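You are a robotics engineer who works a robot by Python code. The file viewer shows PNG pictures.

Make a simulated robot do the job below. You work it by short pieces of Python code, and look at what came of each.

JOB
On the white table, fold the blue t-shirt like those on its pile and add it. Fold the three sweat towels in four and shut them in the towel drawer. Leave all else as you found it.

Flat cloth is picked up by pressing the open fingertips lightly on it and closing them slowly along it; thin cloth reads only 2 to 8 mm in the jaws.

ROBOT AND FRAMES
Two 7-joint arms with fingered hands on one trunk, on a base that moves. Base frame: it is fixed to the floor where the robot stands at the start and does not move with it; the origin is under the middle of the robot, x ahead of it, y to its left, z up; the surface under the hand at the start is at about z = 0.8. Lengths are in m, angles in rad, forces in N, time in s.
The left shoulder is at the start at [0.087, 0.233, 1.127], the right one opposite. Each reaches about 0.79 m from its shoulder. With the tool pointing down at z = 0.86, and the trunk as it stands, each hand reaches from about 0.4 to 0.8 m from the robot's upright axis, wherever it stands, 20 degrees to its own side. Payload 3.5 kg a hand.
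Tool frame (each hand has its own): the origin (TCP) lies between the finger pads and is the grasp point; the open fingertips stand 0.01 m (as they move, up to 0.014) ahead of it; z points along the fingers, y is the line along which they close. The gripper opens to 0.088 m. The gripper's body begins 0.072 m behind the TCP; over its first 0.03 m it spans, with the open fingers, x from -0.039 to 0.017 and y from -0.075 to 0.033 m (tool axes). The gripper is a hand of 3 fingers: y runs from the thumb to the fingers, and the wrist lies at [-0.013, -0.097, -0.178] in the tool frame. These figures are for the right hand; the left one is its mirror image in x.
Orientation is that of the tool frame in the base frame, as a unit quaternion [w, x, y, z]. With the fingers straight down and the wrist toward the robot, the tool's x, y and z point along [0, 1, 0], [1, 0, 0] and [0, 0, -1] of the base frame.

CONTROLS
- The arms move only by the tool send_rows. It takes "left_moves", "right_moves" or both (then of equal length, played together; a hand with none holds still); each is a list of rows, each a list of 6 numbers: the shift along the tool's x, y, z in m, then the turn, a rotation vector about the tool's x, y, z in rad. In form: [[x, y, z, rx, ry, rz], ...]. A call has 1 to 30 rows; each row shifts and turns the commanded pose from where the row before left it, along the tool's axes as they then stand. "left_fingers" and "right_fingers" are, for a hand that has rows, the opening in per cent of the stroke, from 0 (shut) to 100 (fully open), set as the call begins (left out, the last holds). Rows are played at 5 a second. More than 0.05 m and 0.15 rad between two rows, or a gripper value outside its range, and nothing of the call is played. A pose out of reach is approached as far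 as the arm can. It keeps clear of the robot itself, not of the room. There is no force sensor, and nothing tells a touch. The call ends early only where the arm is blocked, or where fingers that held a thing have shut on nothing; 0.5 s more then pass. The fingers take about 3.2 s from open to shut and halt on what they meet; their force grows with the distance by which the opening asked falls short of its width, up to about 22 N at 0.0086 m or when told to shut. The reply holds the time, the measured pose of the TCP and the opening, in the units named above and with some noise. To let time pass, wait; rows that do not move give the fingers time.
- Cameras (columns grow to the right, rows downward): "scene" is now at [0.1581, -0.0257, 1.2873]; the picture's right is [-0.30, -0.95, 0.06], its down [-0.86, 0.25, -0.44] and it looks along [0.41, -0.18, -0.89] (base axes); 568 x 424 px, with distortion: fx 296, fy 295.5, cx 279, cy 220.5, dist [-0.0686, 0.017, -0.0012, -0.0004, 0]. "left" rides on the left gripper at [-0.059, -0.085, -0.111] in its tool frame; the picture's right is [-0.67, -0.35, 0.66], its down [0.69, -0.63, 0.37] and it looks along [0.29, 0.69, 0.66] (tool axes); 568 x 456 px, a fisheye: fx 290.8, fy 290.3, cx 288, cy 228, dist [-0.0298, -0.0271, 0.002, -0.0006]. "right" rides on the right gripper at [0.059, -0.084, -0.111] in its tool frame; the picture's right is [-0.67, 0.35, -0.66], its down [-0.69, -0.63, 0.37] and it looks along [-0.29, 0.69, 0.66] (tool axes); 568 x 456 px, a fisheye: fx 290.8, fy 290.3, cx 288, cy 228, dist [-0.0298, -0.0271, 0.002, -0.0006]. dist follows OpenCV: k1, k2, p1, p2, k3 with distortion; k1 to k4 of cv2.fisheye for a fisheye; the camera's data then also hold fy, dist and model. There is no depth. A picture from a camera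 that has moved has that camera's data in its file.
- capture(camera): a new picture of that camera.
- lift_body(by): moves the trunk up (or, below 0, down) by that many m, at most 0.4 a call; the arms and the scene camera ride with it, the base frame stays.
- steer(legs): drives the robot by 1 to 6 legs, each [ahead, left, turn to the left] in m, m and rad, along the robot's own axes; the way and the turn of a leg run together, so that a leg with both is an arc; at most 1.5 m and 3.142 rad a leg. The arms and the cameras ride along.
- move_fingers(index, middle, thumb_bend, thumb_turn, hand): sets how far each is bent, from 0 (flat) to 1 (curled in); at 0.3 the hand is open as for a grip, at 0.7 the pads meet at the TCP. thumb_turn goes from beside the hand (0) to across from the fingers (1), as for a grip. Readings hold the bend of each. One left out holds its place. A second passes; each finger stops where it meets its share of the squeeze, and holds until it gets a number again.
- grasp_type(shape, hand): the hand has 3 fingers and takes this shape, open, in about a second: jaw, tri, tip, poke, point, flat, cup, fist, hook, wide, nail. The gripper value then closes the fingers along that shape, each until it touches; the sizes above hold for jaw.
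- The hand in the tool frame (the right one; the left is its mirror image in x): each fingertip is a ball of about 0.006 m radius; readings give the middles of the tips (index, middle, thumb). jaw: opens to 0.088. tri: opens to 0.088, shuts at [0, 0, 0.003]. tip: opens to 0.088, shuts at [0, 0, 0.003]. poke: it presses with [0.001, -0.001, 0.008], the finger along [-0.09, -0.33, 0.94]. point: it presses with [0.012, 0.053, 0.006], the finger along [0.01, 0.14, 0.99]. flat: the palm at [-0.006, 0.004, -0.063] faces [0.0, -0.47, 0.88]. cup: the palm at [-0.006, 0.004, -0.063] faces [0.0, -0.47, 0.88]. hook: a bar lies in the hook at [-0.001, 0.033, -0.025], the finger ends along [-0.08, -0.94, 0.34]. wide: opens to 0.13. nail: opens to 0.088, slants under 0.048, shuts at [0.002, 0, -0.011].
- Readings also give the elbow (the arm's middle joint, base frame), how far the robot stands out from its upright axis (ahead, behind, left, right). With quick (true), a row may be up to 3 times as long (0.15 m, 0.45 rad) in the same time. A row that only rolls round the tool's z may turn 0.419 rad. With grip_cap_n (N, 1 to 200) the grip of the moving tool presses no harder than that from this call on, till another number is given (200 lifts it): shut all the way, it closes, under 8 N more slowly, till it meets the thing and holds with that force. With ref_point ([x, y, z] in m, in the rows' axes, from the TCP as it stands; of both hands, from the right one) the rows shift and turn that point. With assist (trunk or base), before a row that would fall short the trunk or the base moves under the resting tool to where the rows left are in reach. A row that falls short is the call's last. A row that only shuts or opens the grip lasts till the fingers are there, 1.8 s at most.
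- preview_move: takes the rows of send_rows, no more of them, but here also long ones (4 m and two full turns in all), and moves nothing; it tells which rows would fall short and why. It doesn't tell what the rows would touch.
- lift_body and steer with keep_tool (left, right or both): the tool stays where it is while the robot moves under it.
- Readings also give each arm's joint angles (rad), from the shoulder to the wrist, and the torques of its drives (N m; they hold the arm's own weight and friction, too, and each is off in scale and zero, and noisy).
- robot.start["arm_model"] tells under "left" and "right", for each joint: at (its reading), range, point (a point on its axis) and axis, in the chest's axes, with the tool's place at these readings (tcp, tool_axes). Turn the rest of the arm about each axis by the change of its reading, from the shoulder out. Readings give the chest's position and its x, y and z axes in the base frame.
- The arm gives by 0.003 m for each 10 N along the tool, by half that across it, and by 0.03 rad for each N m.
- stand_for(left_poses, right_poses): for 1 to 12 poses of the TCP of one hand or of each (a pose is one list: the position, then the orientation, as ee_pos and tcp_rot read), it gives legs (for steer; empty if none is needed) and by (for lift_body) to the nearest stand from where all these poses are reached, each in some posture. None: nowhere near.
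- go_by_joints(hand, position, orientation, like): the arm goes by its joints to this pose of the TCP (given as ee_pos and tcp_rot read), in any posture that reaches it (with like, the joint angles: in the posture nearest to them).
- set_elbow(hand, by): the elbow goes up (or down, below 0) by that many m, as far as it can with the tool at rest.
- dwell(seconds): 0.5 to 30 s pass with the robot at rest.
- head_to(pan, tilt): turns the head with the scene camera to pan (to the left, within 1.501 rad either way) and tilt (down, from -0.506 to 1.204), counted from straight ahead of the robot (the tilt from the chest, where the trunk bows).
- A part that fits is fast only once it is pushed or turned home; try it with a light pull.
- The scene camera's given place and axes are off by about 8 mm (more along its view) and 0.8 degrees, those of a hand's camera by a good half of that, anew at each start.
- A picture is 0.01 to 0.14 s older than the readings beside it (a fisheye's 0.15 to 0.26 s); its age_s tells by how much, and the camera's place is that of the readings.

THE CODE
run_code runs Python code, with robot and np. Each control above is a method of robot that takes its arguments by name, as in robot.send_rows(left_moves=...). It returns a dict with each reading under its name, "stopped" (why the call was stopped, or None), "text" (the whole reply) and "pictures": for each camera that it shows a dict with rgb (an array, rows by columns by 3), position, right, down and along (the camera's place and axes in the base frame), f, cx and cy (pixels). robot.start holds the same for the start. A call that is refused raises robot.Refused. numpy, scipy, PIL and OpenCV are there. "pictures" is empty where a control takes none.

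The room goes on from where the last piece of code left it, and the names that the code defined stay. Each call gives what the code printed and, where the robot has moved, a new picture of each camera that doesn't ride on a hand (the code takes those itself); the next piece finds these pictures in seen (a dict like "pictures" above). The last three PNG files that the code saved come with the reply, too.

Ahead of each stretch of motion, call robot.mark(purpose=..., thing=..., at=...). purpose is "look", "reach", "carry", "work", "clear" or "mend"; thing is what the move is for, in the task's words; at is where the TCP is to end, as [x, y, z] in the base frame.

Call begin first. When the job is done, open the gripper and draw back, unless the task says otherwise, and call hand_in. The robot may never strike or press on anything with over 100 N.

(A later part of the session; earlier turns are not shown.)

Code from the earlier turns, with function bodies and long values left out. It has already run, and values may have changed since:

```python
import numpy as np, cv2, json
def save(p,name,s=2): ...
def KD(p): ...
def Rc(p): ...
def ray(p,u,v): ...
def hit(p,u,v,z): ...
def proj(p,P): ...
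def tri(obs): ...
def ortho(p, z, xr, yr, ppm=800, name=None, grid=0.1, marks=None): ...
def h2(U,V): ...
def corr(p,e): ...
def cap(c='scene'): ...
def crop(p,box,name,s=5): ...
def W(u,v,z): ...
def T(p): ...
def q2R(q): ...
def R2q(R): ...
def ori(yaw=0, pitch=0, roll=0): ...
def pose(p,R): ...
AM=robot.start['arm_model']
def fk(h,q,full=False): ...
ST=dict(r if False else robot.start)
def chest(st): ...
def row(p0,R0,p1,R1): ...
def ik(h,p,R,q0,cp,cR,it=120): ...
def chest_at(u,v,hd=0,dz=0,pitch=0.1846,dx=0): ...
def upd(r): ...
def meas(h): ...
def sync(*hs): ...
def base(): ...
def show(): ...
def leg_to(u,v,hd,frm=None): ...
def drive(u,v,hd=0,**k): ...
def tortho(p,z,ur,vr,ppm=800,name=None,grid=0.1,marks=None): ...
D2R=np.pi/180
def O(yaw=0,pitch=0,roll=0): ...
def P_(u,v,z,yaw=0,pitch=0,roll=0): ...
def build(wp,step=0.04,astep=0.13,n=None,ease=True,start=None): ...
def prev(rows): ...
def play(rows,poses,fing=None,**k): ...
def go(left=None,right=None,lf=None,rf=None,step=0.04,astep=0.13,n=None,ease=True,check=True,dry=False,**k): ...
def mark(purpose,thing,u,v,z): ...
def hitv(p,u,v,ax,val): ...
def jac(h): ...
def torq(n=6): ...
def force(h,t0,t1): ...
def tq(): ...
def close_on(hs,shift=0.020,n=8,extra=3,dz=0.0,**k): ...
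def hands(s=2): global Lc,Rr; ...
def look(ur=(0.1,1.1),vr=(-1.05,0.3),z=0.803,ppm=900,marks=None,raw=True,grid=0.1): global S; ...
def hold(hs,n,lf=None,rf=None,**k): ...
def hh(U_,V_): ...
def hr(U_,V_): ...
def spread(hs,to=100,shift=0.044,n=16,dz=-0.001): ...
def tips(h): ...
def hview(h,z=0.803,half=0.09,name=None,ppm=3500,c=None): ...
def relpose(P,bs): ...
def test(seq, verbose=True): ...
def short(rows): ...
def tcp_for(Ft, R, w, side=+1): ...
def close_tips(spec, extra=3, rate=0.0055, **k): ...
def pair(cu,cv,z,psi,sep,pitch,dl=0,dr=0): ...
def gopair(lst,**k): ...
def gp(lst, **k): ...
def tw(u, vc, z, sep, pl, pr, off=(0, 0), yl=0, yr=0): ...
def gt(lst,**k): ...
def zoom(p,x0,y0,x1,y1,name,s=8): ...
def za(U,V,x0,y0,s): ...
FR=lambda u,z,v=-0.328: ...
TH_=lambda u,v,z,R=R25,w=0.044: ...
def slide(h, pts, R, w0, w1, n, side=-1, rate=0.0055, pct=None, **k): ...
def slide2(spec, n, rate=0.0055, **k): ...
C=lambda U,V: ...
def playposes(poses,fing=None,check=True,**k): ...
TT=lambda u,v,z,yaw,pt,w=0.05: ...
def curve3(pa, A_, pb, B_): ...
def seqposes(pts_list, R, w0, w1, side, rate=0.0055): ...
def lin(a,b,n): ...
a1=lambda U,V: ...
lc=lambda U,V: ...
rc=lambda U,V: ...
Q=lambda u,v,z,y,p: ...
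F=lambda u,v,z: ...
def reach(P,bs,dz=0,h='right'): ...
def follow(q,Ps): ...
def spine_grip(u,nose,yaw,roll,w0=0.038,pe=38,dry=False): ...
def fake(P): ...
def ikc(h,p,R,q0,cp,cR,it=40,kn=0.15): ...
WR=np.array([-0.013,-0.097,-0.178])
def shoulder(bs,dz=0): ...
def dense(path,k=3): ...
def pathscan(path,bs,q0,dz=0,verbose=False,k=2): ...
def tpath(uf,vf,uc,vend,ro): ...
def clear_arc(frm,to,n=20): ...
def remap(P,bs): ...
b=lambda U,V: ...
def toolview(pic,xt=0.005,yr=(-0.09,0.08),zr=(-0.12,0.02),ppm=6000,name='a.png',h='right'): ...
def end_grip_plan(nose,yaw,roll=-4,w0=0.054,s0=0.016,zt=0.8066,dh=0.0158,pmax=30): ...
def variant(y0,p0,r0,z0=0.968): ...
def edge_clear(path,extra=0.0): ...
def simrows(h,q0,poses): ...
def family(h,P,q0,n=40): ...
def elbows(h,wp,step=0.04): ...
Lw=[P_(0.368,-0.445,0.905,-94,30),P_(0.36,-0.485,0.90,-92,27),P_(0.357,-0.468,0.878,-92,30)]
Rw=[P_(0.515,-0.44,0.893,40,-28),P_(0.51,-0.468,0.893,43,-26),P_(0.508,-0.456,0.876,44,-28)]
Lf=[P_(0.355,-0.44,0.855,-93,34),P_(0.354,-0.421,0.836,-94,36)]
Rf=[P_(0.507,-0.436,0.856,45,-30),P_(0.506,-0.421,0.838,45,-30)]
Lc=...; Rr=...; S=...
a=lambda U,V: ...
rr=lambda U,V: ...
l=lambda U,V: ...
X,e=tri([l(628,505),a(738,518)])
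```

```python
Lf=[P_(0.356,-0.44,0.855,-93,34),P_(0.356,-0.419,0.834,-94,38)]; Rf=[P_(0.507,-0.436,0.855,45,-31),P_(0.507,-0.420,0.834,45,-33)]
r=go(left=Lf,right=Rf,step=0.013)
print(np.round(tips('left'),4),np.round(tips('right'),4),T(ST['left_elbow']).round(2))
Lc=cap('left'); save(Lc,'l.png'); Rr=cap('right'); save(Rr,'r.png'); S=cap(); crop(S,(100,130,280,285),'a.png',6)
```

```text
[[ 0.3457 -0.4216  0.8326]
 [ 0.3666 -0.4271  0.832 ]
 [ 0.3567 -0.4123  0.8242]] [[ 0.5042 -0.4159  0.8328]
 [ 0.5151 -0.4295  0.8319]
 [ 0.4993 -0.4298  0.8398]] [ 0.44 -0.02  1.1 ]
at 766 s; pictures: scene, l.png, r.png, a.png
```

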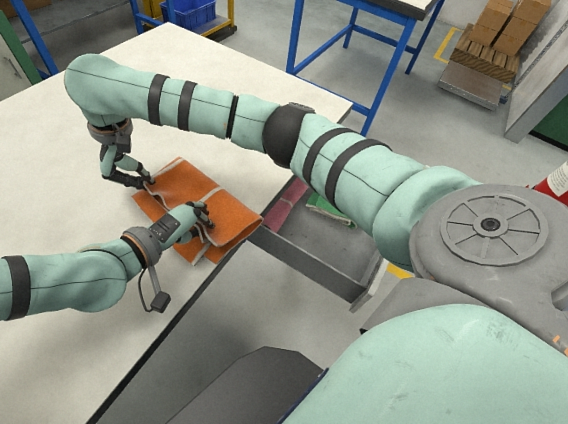

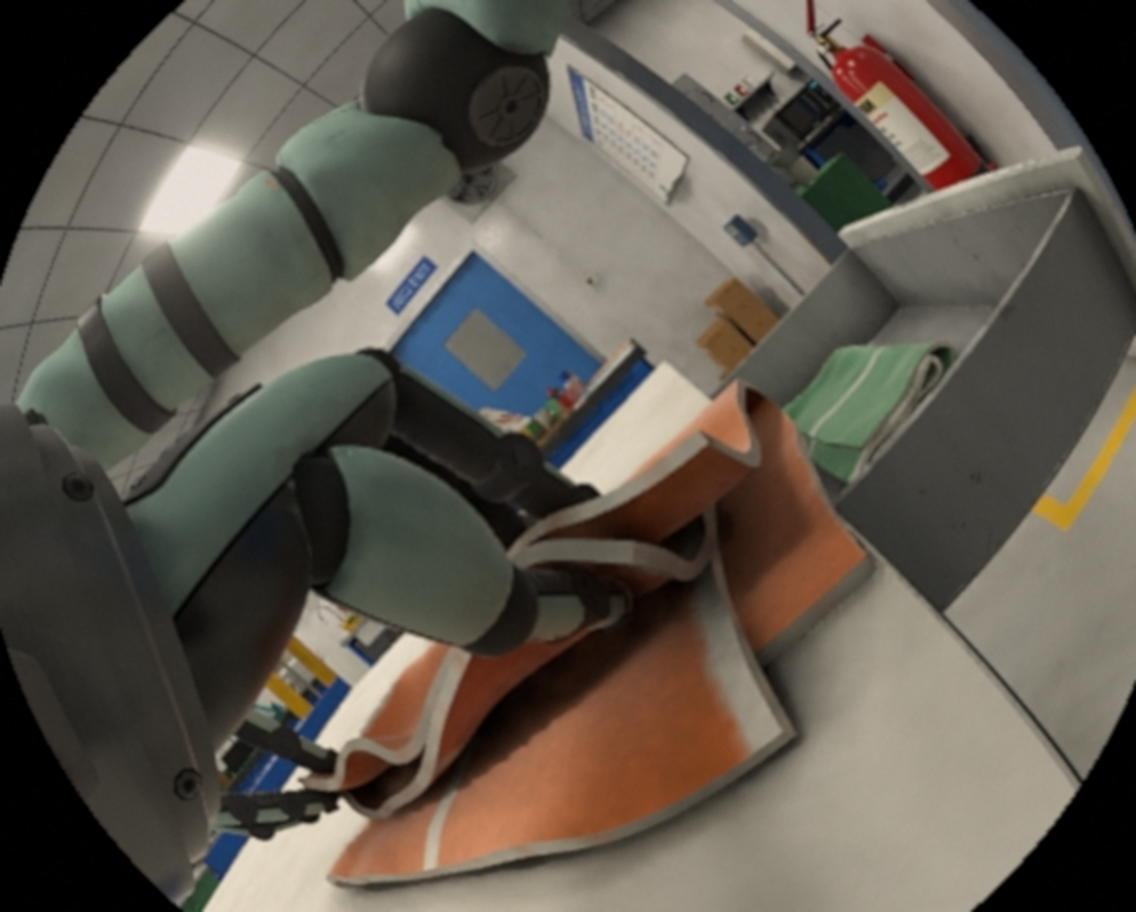

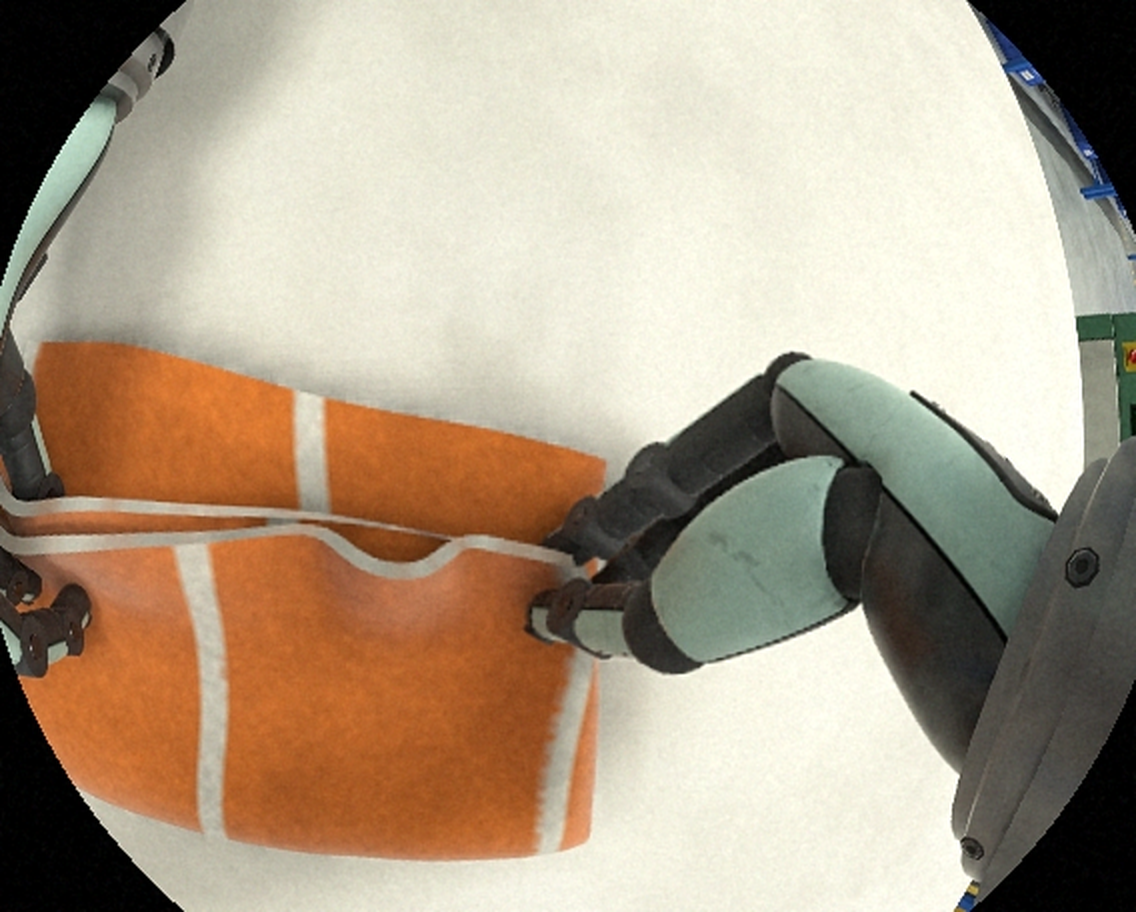

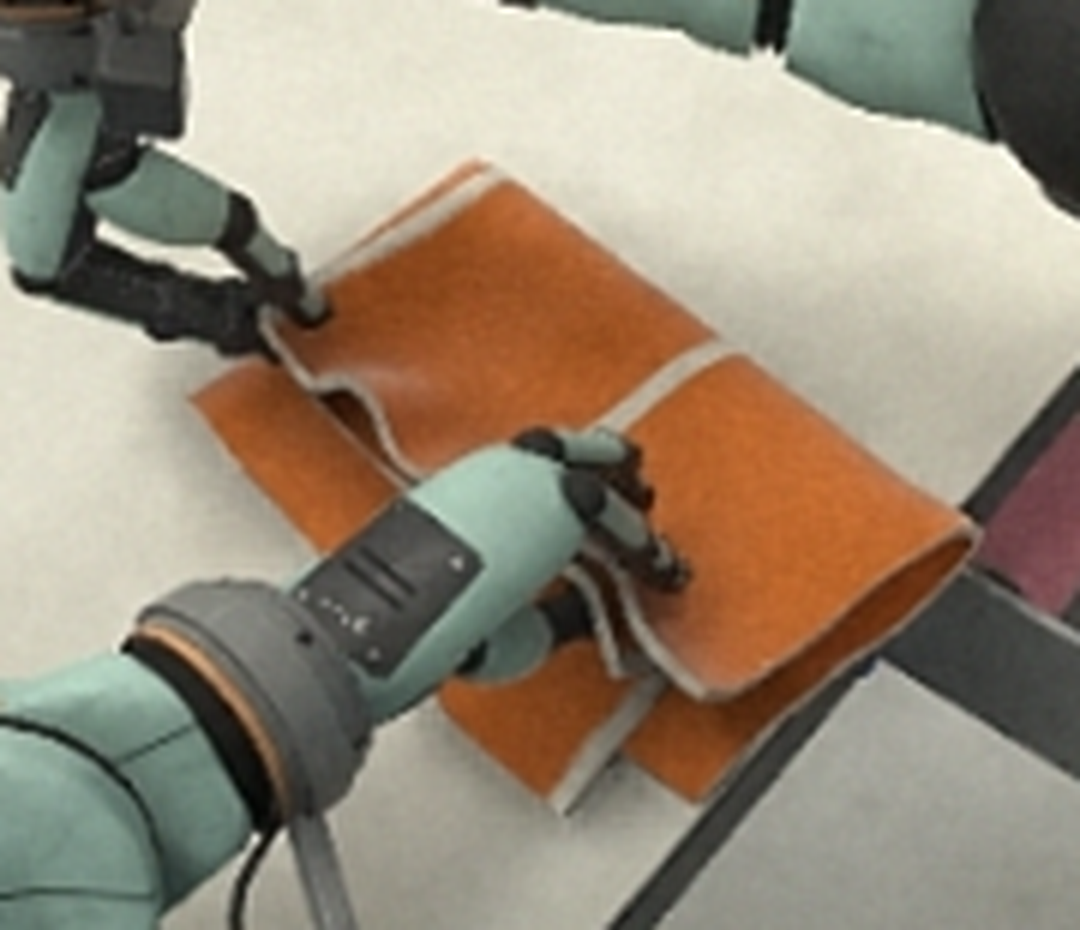

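```python
a=lambda U,V:(S,*za(U,V,100,130,6)); rr=lambda U,V:(Rr,*h2(U,V)); l=lambda U,V:(Lc,*h2(U,V))
for nm,obs in dict(lowcrease=[rr(605,461),l(331,878),a(190,400)],c3=[a(560,815),l(793,730)],bottom=[a(700,805),l(869,558)],topc=[l(703,432),a(705,696)],c2=[l(636,545),a(616,678)],spineH=[l(742,380),a(978,532)],spineC=[rr(590,838),a(480,157)],upcrease=[rr(585,568),a(263,315)]).items():
    X,e=tri(obs); print(nm,np.round(T(X),4),np.round(e,4))
```

```text
lowcrease [ 0.5275 -0.3951  0.8106] [0.0009 0.0006 0.0013]
c3 [ 0.3304 -0.3508  0.8064] [0.0009 0.0009]
bottom [ 0.3011 -0.3776  0.8044] [0.0005 0.0005]
topc [ 0.3079 -0.3925  0.8435] [0.0006 0.0006]
c2 [ 0.3329 -0.3841  0.8391] [0.0003 0.0003]
spineH [ 0.2844 -0.4985  0.8219] [0.0026 0.0026]
spineC [ 0.5186 -0.5286  0.8206] [0.0004 0.0004]
upcrease [ 0.5104 -0.4216  0.8388] [0.0004 0.0004]
at 766 s; pictures: none, as the robot has not moved
```

```python
mark('clear','orange sweat towel',0.356,-0.37,0.85)
RLe=O(-94,38); RRe=O(45,-33)
pl=lin((0.3567,-0.4135,0.8255),(0.3567,-0.414,0.8245),4)+lin((0.3567,-0.414,0.8245),(0.358,-0.355,0.824),7)
pr=lin((0.510,-0.4215,0.830),(0.513,-0.419,0.828),4)+lin((0.513,-0.419,0.828),(0.548,-0.384,0.827),7)
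PL=seqposes(pl,RLe,0.003,0.034,-1); PR=seqposes(pr,RRe,0.002,0.034,+1)
r=playposes({'left':PL,'right':PR},{'left':39,'right':39})
print(np.round(tips('left'),4),np.round(tips('right'),4))
cp,cR=chest(ST)
Lw=[P_(0.365,-0.34,0.875,-90,34),P_(0.40,-0.27,0.92,-75,25)]; Rw=[P_(0.548,-0.39,0.87,35,-24),P_(0.535,-0.43,0.895,15,-16)]
print(elbows('left',Lw,0.025))
r=go(left=Lw,right=Rw,step=0.025); show()
Lc=cap('left'); save(Lc,'l.png'); Rr=cap('right'); S=cap(); crop(S,(100,130,280,285),'a.png',6)
tortho(S,0.815,(0.25,0.62),(-0.58,-0.30),3000,'o.png',0.05,None)
```

```text
[[ 0.3506 -0.3915  0.8515]
 [ 0.3666 -0.3924  0.8519]
 [ 0.3584 -0.3545  0.8225]] [[ 0.5459 -0.3809  0.8286]
 [ 0.5563 -0.3911  0.8285]
 [ 0.5225 -0.4107  0.8551]]
(array([1.12, 1.14, 1.17, 1.19, 1.22, 1.24, 1.26, 1.26]), array([1.88, 1.95, 2.02, 2.1 , 2.17, 2.22, 2.26, 2.27]), array([0.64, 0.66, 0.68, 0.73, 0.76, 0.78, 0.78, 0.78]), 0.0002)
t 771.2 base [ 0.005 -0.133] -0.264 chest [ 0.032 -0.141  1.115] pitch 0.184
  left [ 0.4    -0.271   0.9195] cmd [ 0.4  -0.27  0.92] w 0.0334 z [ 0.11 -0.41 -0.91] y [ 0.23 -0.88  0.42] elb [0.42 0.06 1.27] q [ 2.19  0.77 -2.25  2.28  2.53  0.79 -0.93]
  right [ 0.5366 -0.4296  0.8972] cmd [ 0.535 -0.43   0.895] w 0.035 z [-0.27 -0.07 -0.96] y [ 0.93  0.25 -0.28] elb [ 0.24 -0.57  1.02] q [ 1.21  0.72 -0.69  1.47  1.65 -1.83  0.84]
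at 771 s; pictures: scene, l.png, a.png, o.png
```

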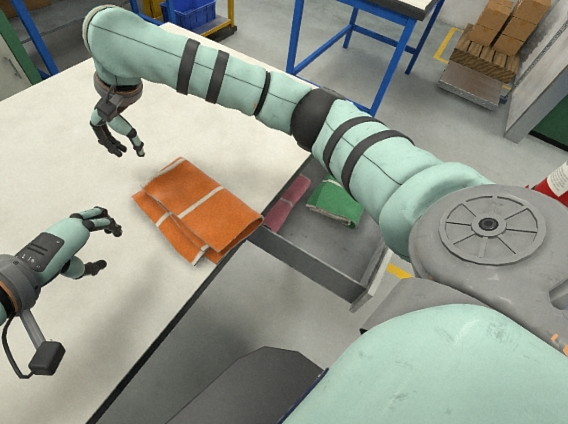

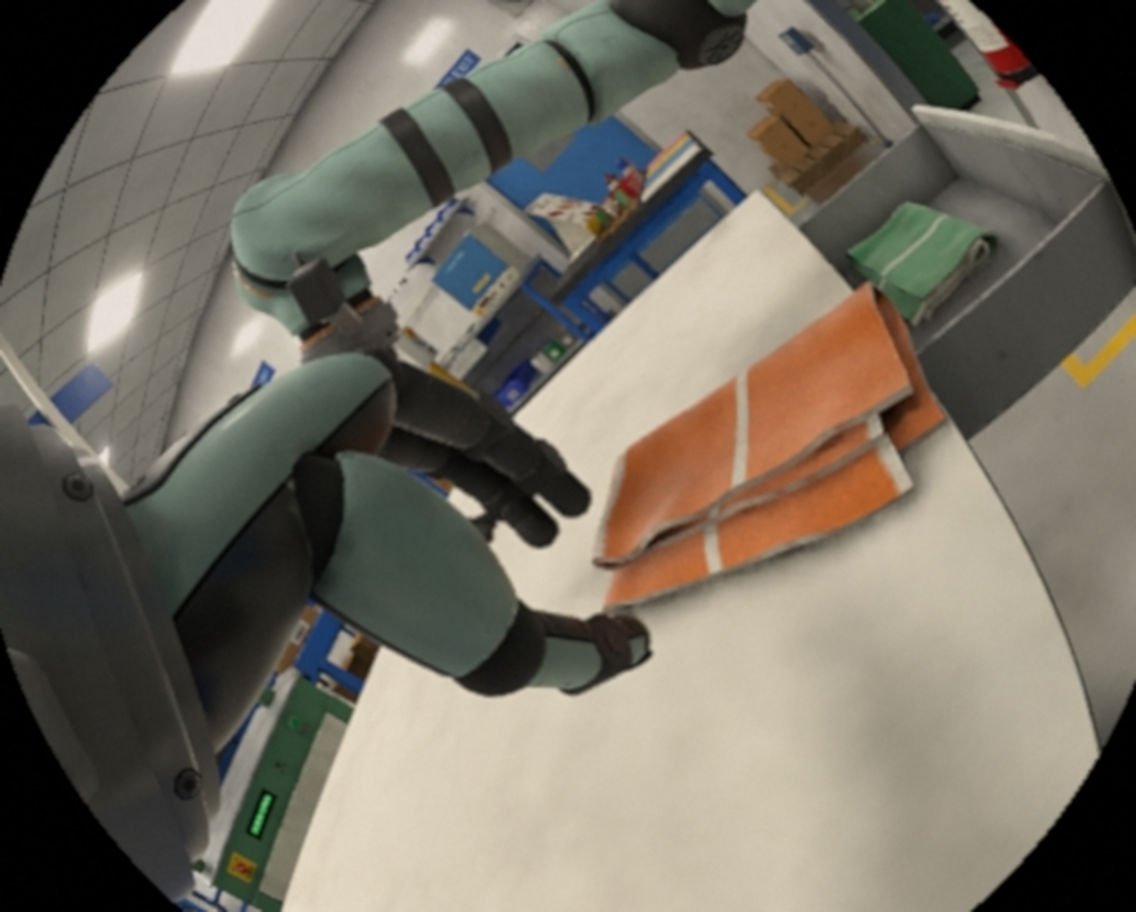

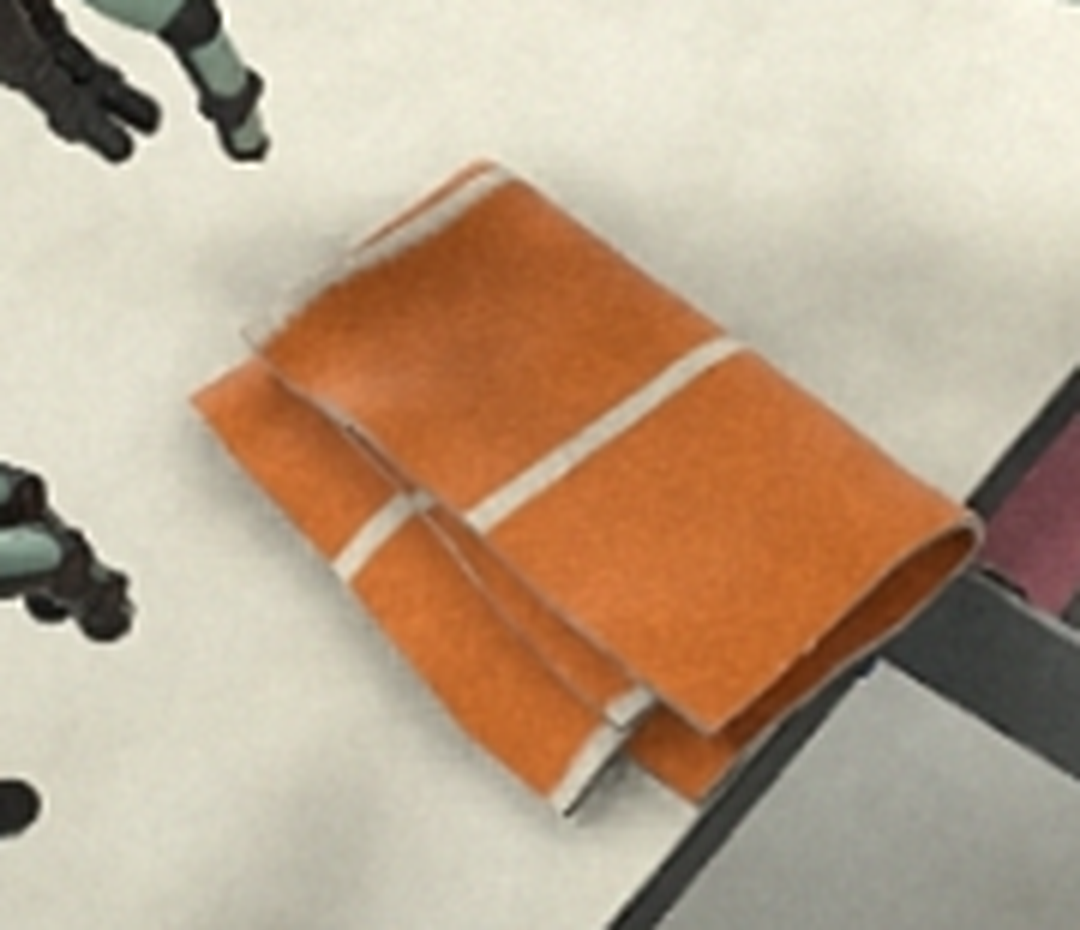

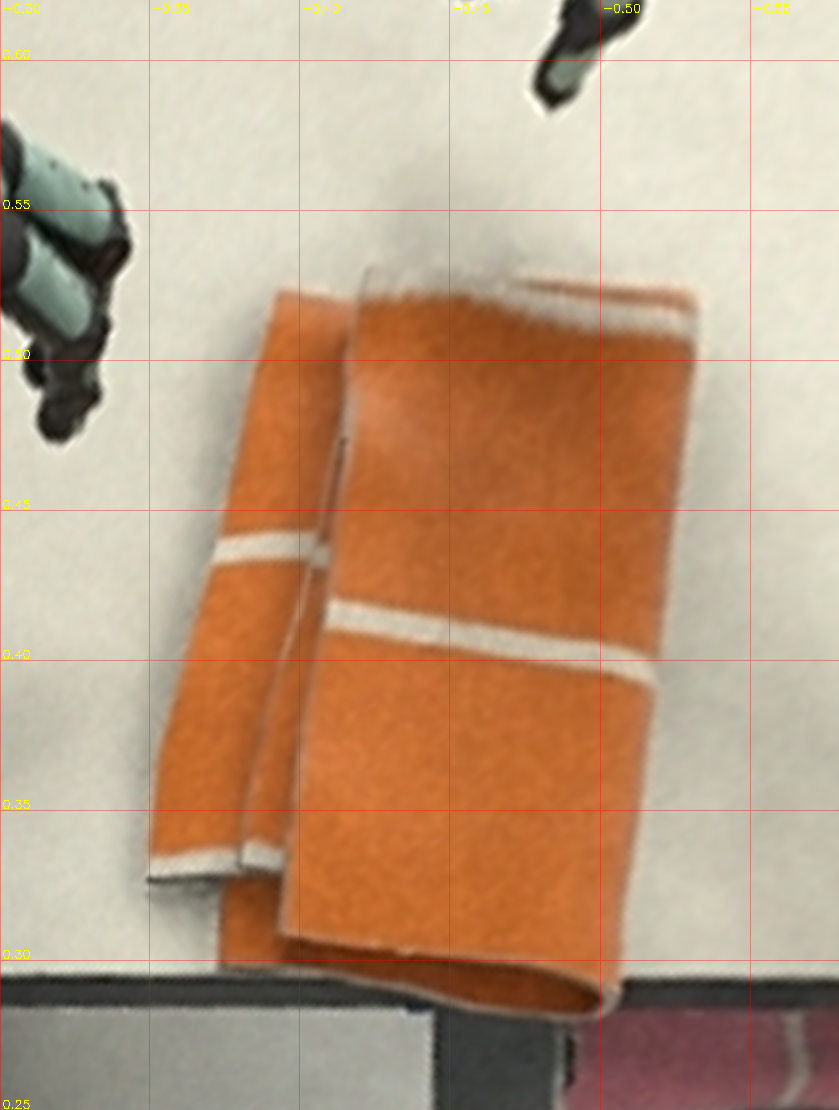

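```python
VO=-0.632
def laypath():
    return [P_(0.17,-0.55,1.0,-3,-30),P_(0.05,-0.62,0.975,0,-36),P_(-0.003,VO,0.935,0,-38),P_(0.065,VO,0.885,0,-38),P_(0.125,VO,0.815,0,-38),P_(0.175,VO,0.745,0,-38),P_(0.21,VO,0.70,0,-36),P_(0.231,VO,0.68,0,-34)]
def simstand(bs,path,q0,verbose=False):
    cp_,cR_=chest_at(bs[0],bs[1],bs[2]*D2R); lo,hi=np.array(AM['right']['range']).T; q=np.array(q0,float); worst=0; mm=9; ez=9; sh=shoulder(bs); ds=[]; s6=9
    for i,P in enumerate(dense(path,4)):
        q,e,el=ik('right',*P,q,cp_,cR_); mg=np.minimum(q-lo,hi-q); worst=max(worst,e); mm=min(mm,mg.min()); ez=min(ez,el[2]); ds.append(np.linalg.norm(P[0]+P[1]@WR-sh)); s6=min(s6,abs(q[5]))
        if verbose and i%4==0: print(T(P[0]).round(3),q.round(2),round(e,4),T(el).round(2))
    return np.round([worst,mm,ez,min(ds),max(ds),s6],3),q
q_h=[1.45,1.05,-0.8,2.0,2.2,-2.1,1.5]
for bs in [(-0.10,-0.03,-15),(-0.14,-0.10,-15),(-0.14,-0.04,-15),(-0.18,-0.10,-15),(-0.12,-0.08,-30),(-0.08,-0.06,-35),(-0.15,-0.12,-30)]:
    hang=P_(0.42+bs[0]-0.005,-0.465+bs[1]+0.135,1.035,-6,-20)
    a_,q=simstand(bs,[hang]+laypath(),q_h)
    sh_=[simstand(bs,[P_(-0.03,-0.7275,0.70,y,p),P_(0.27,-0.7275,0.70,y,p)],[-0.3,1.04,-0.85,1.7,0.9,1.96,-1.2])[0] for y,p in ((-25,55),(-25,40))]
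    print(bs,a_,sh_)
```

```text
(-0.1, -0.03, -15) [0.    0.247 1.003 0.385 0.559 1.122] [array([0.   , 0.776, 0.944, 0.551, 0.578, 1.098]), array([0.   , 1.024, 0.986, 0.519, 0.551, 0.714])]
(-0.14, -0.1, -15) [0.    0.281 0.985 0.338 0.544 1.16 ] [array([0.   , 1.007, 0.942, 0.505, 0.551, 1.08 ]), array([0.   , 0.932, 0.978, 0.469, 0.522, 0.746])]
(-0.14, -0.04, -15) [0.    0.328 0.984 0.391 0.579 1.19 ] [array([0.   , 0.695, 0.936, 0.543, 0.586, 1.039]), array([0.   , 0.957, 0.975, 0.51 , 0.56 , 0.647])]
(-0.18, -0.1, -15) [0.    0.42  0.973 0.359 0.573 1.296] [array([0.   , 0.901, 0.933, 0.506, 0.568, 1.015]), array([0.   , 0.938, 0.966, 0.47 , 0.541, 0.671])]
(-0.12, -0.08, -30) [0.    0.479 0.962 0.385 0.592 1.531] [array([0.   , 0.727, 0.922, 0.524, 0.585, 0.915]), array([0.   , 0.978, 0.949, 0.488, 0.56 , 0.508])]
(-0.08, -0.06, -35) [0.    0.475 0.959 0.398 0.593 1.545] [array([0.   , 0.633, 0.921, 0.54 , 0.592, 0.922]), array([0.   , 0.913, 0.949, 0.507, 0.567, 0.48 ])]
(-0.15, -0.12, -30) [0.    0.472 0.962 0.371 0.594 1.525] [array([0.   , 0.81 , 0.916, 0.498, 0.578, 0.9  ]), array([0.   , 0.884, 0.941, 0.461, 0.553, 0.547])]
at 771 s; pictures: none, as the robot has not moved
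```

```python
tortho(Rr,0.822,(0.46,0.58),(-0.56,-0.37),5000,'b.png',0.02,None)
down,PR=end_grip_plan((0.524,-0.466),-6,w0=0.054,s0=0.015,zt=0.8058,dh=0.0148)
print(T(down[1][0]),T(PR[-1][0])); go(right=down+PR[-1:],dry=True); save(Rr,'r.png')
```

```text
[ 0.5076 -0.4641  0.8161] [ 0.484  -0.4616  0.8238]
8 every row is in reach
at 771 s; pictures: scene, b.png, r.png
```

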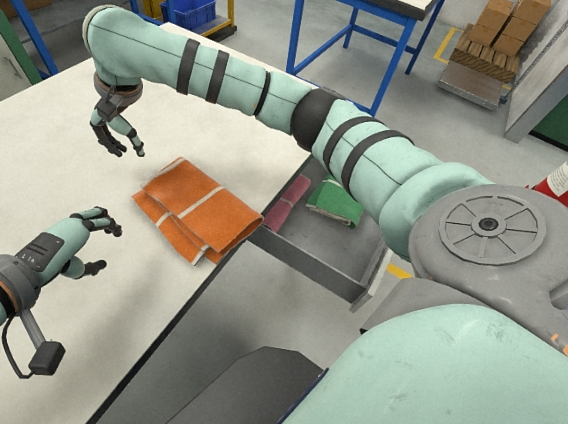

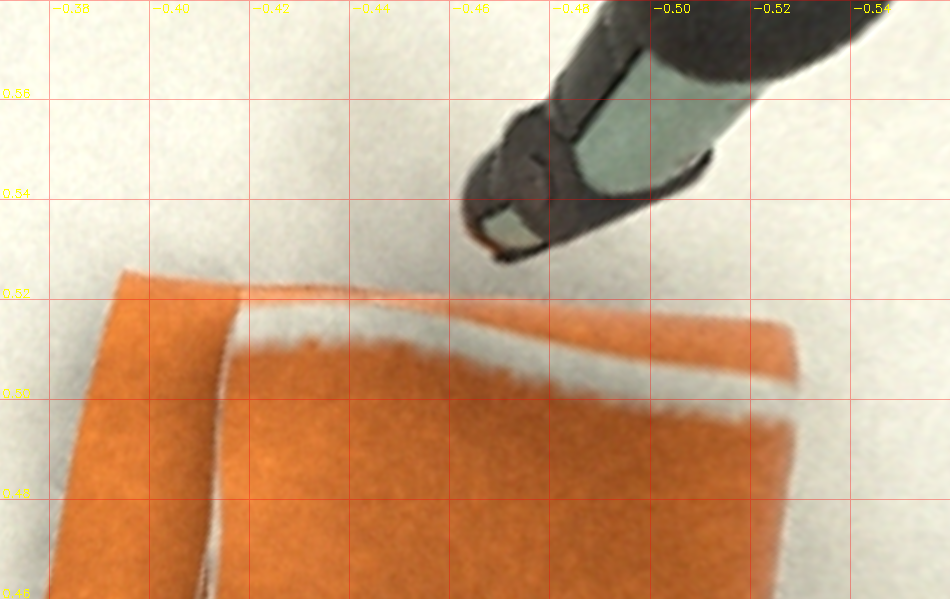

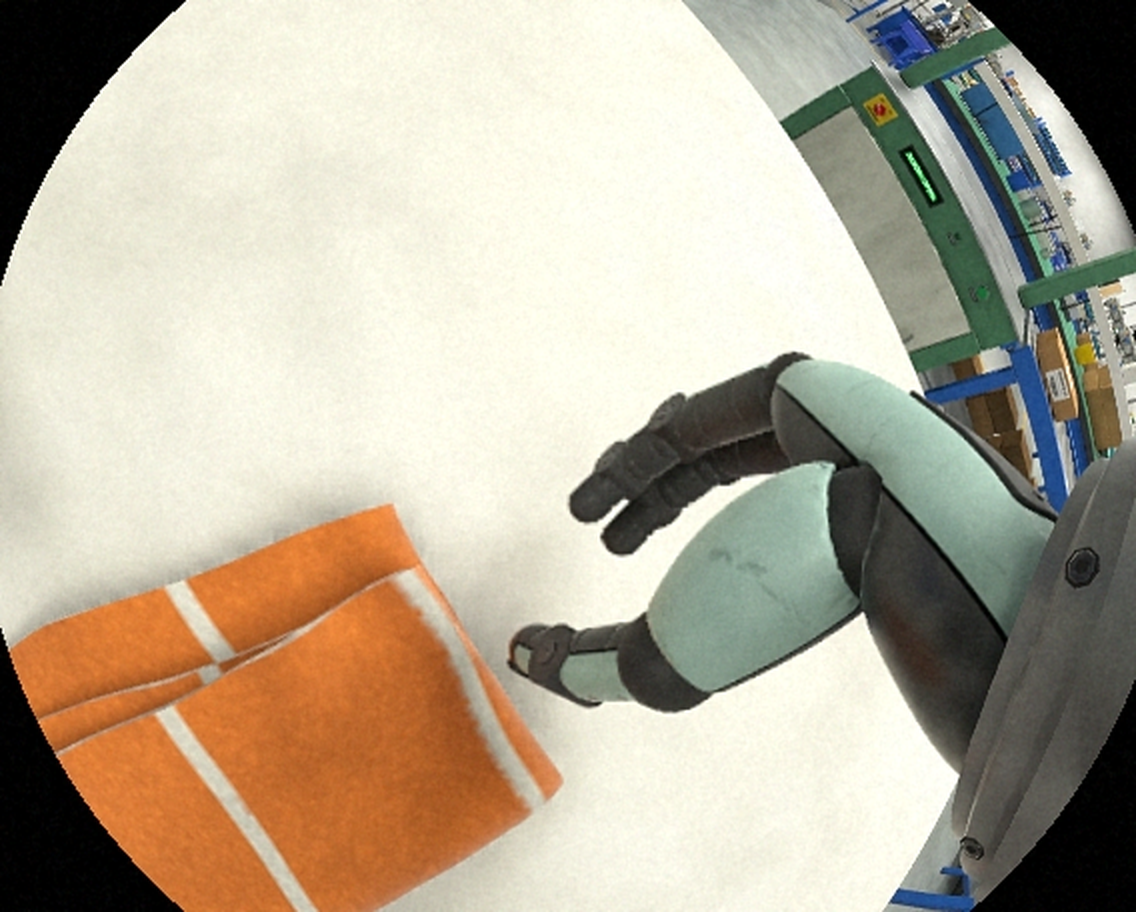

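```python
down,PR=end_grip_plan((0.522,-0.466),-5,w0=0.055,s0=0.014,zt=0.8058,dh=0.0148)
mark('reach','orange sweat towel',*T(PR[-1][0]))
r=go(right=down,rf=0.056/0.088*100,step=0.018)
print(np.round(tips('right'),4))
if tips('right')[0][2]<0.809 and not r['stopped']:
    r=playposes({'right':PR},{'right':0},grip_cap_n=14)
print(ST['right_gripper_width'],ST['right_fingertips'],np.round(tips('right'),4))
Rr=cap('right'); save(Rr,'r.png'); Lc=cap('left'); save(Lc,'l.png'); S=cap(); crop(S,(100,130,280,285),'a.png',6)
```

```text
[[ 0.5386 -0.4629  0.8069]
 [ 0.5374 -0.4761  0.8073]
 [ 0.4706 -0.4615  0.8241]]
0.0014 [[0.0061, 0.0056, 0.0036], [-0.0099, 0.0045, 0.0042], [0.0002, -0.0175, 0.0036]] [[ 0.4853 -0.4568  0.8192]
 [ 0.4833 -0.4727  0.8202]
 [ 0.4651 -0.461   0.8311]]
at 777 s; pictures: scene, r.png, l.png, a.png
```

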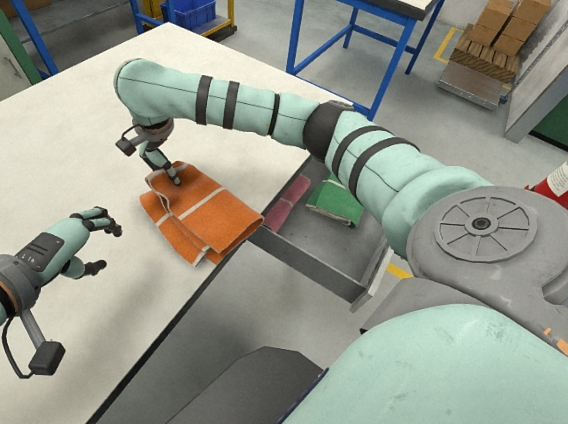

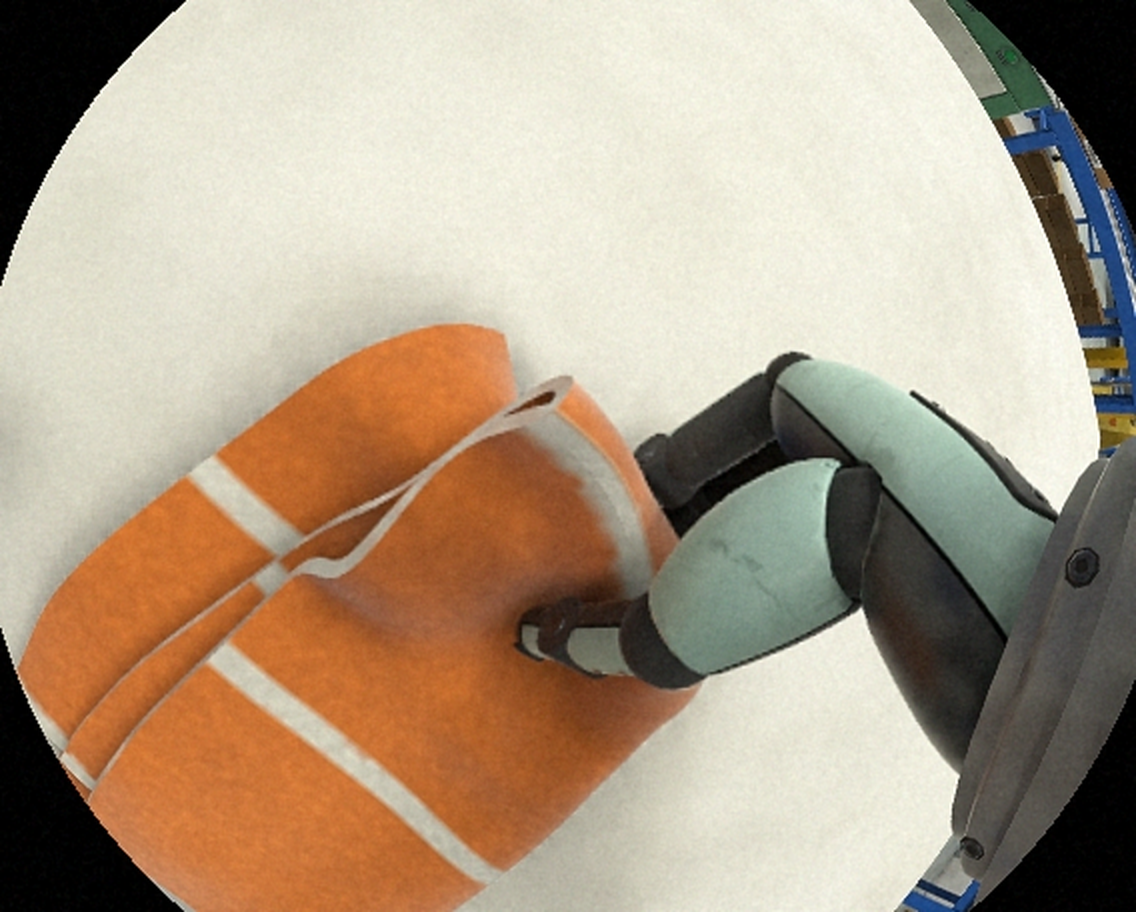

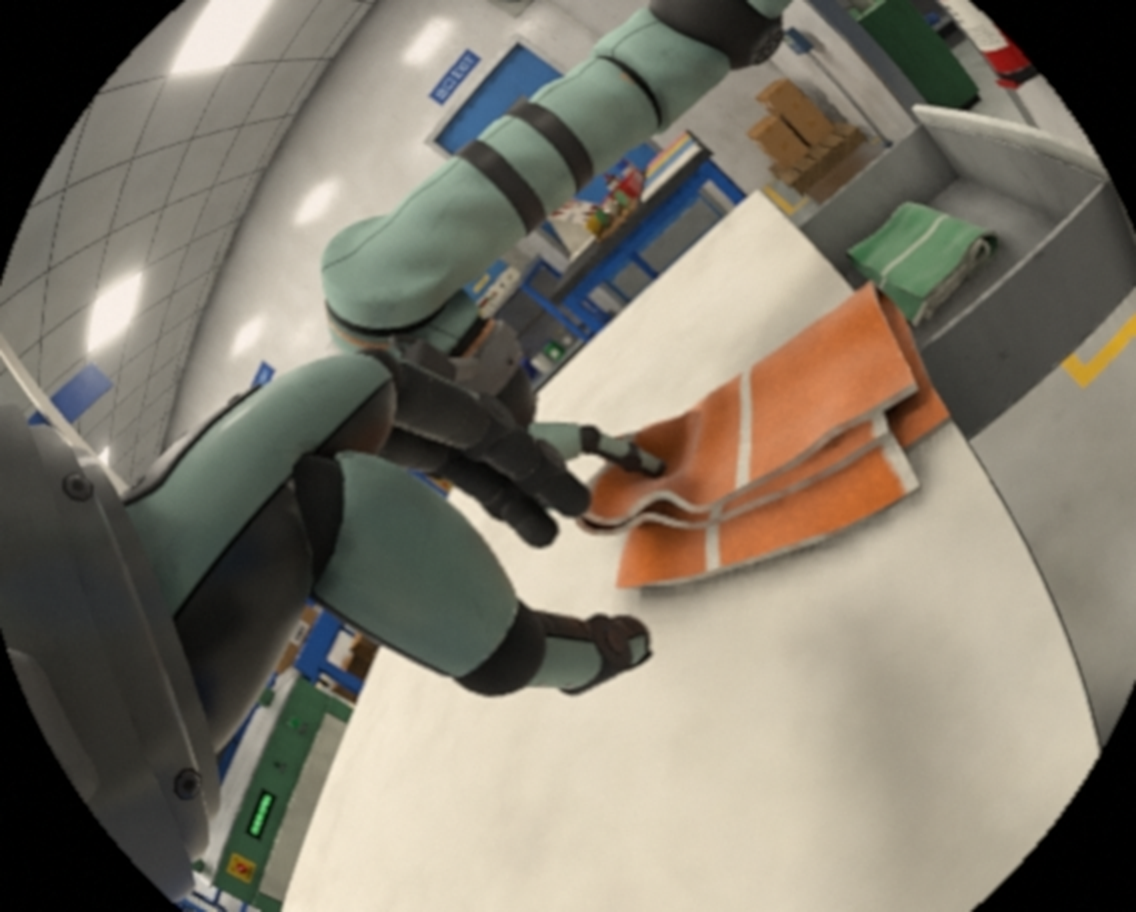

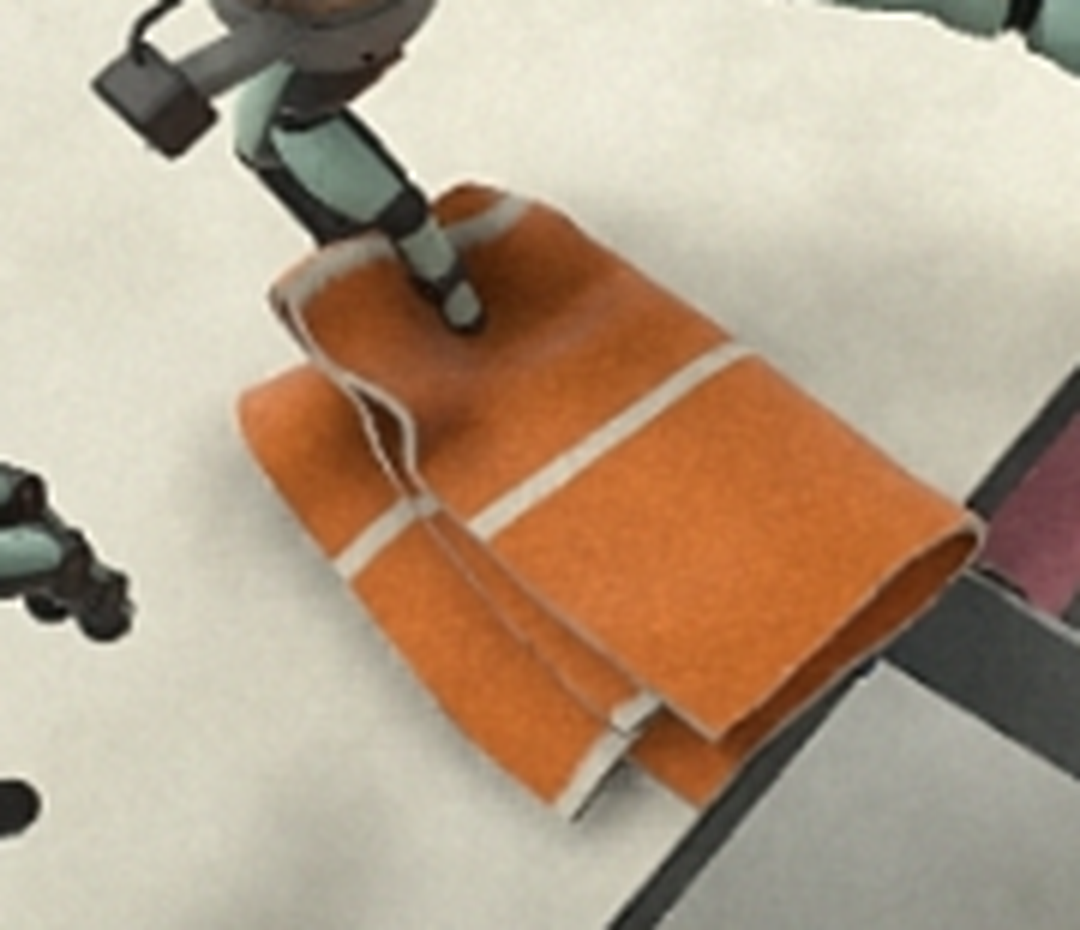

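```python
mark('carry','orange sweat towel',0.231,VO,0.68)
r=go(right=[P_(0.487,-0.462,0.865,-5,-30,-3),P_(0.478,-0.462,0.915,-4,-26,-2)],step=0.018)
print(ST['right_gripper_width'],ST['right_fingertips'])
Rr=cap('right'); save(Rr,'r.png'); Lc=cap('left'); save(Lc,'l.png'); S=cap(); crop(S,(100,100,280,285),'a.png',6)
```

```text
0.0 [[0.0066, 0.0036, 0.0037], [-0.0122, 0.0032, 0.0053], [-0.0006, -0.0175, 0.004]]
at 779 s; pictures: scene, r.png, l.png, a.png
```

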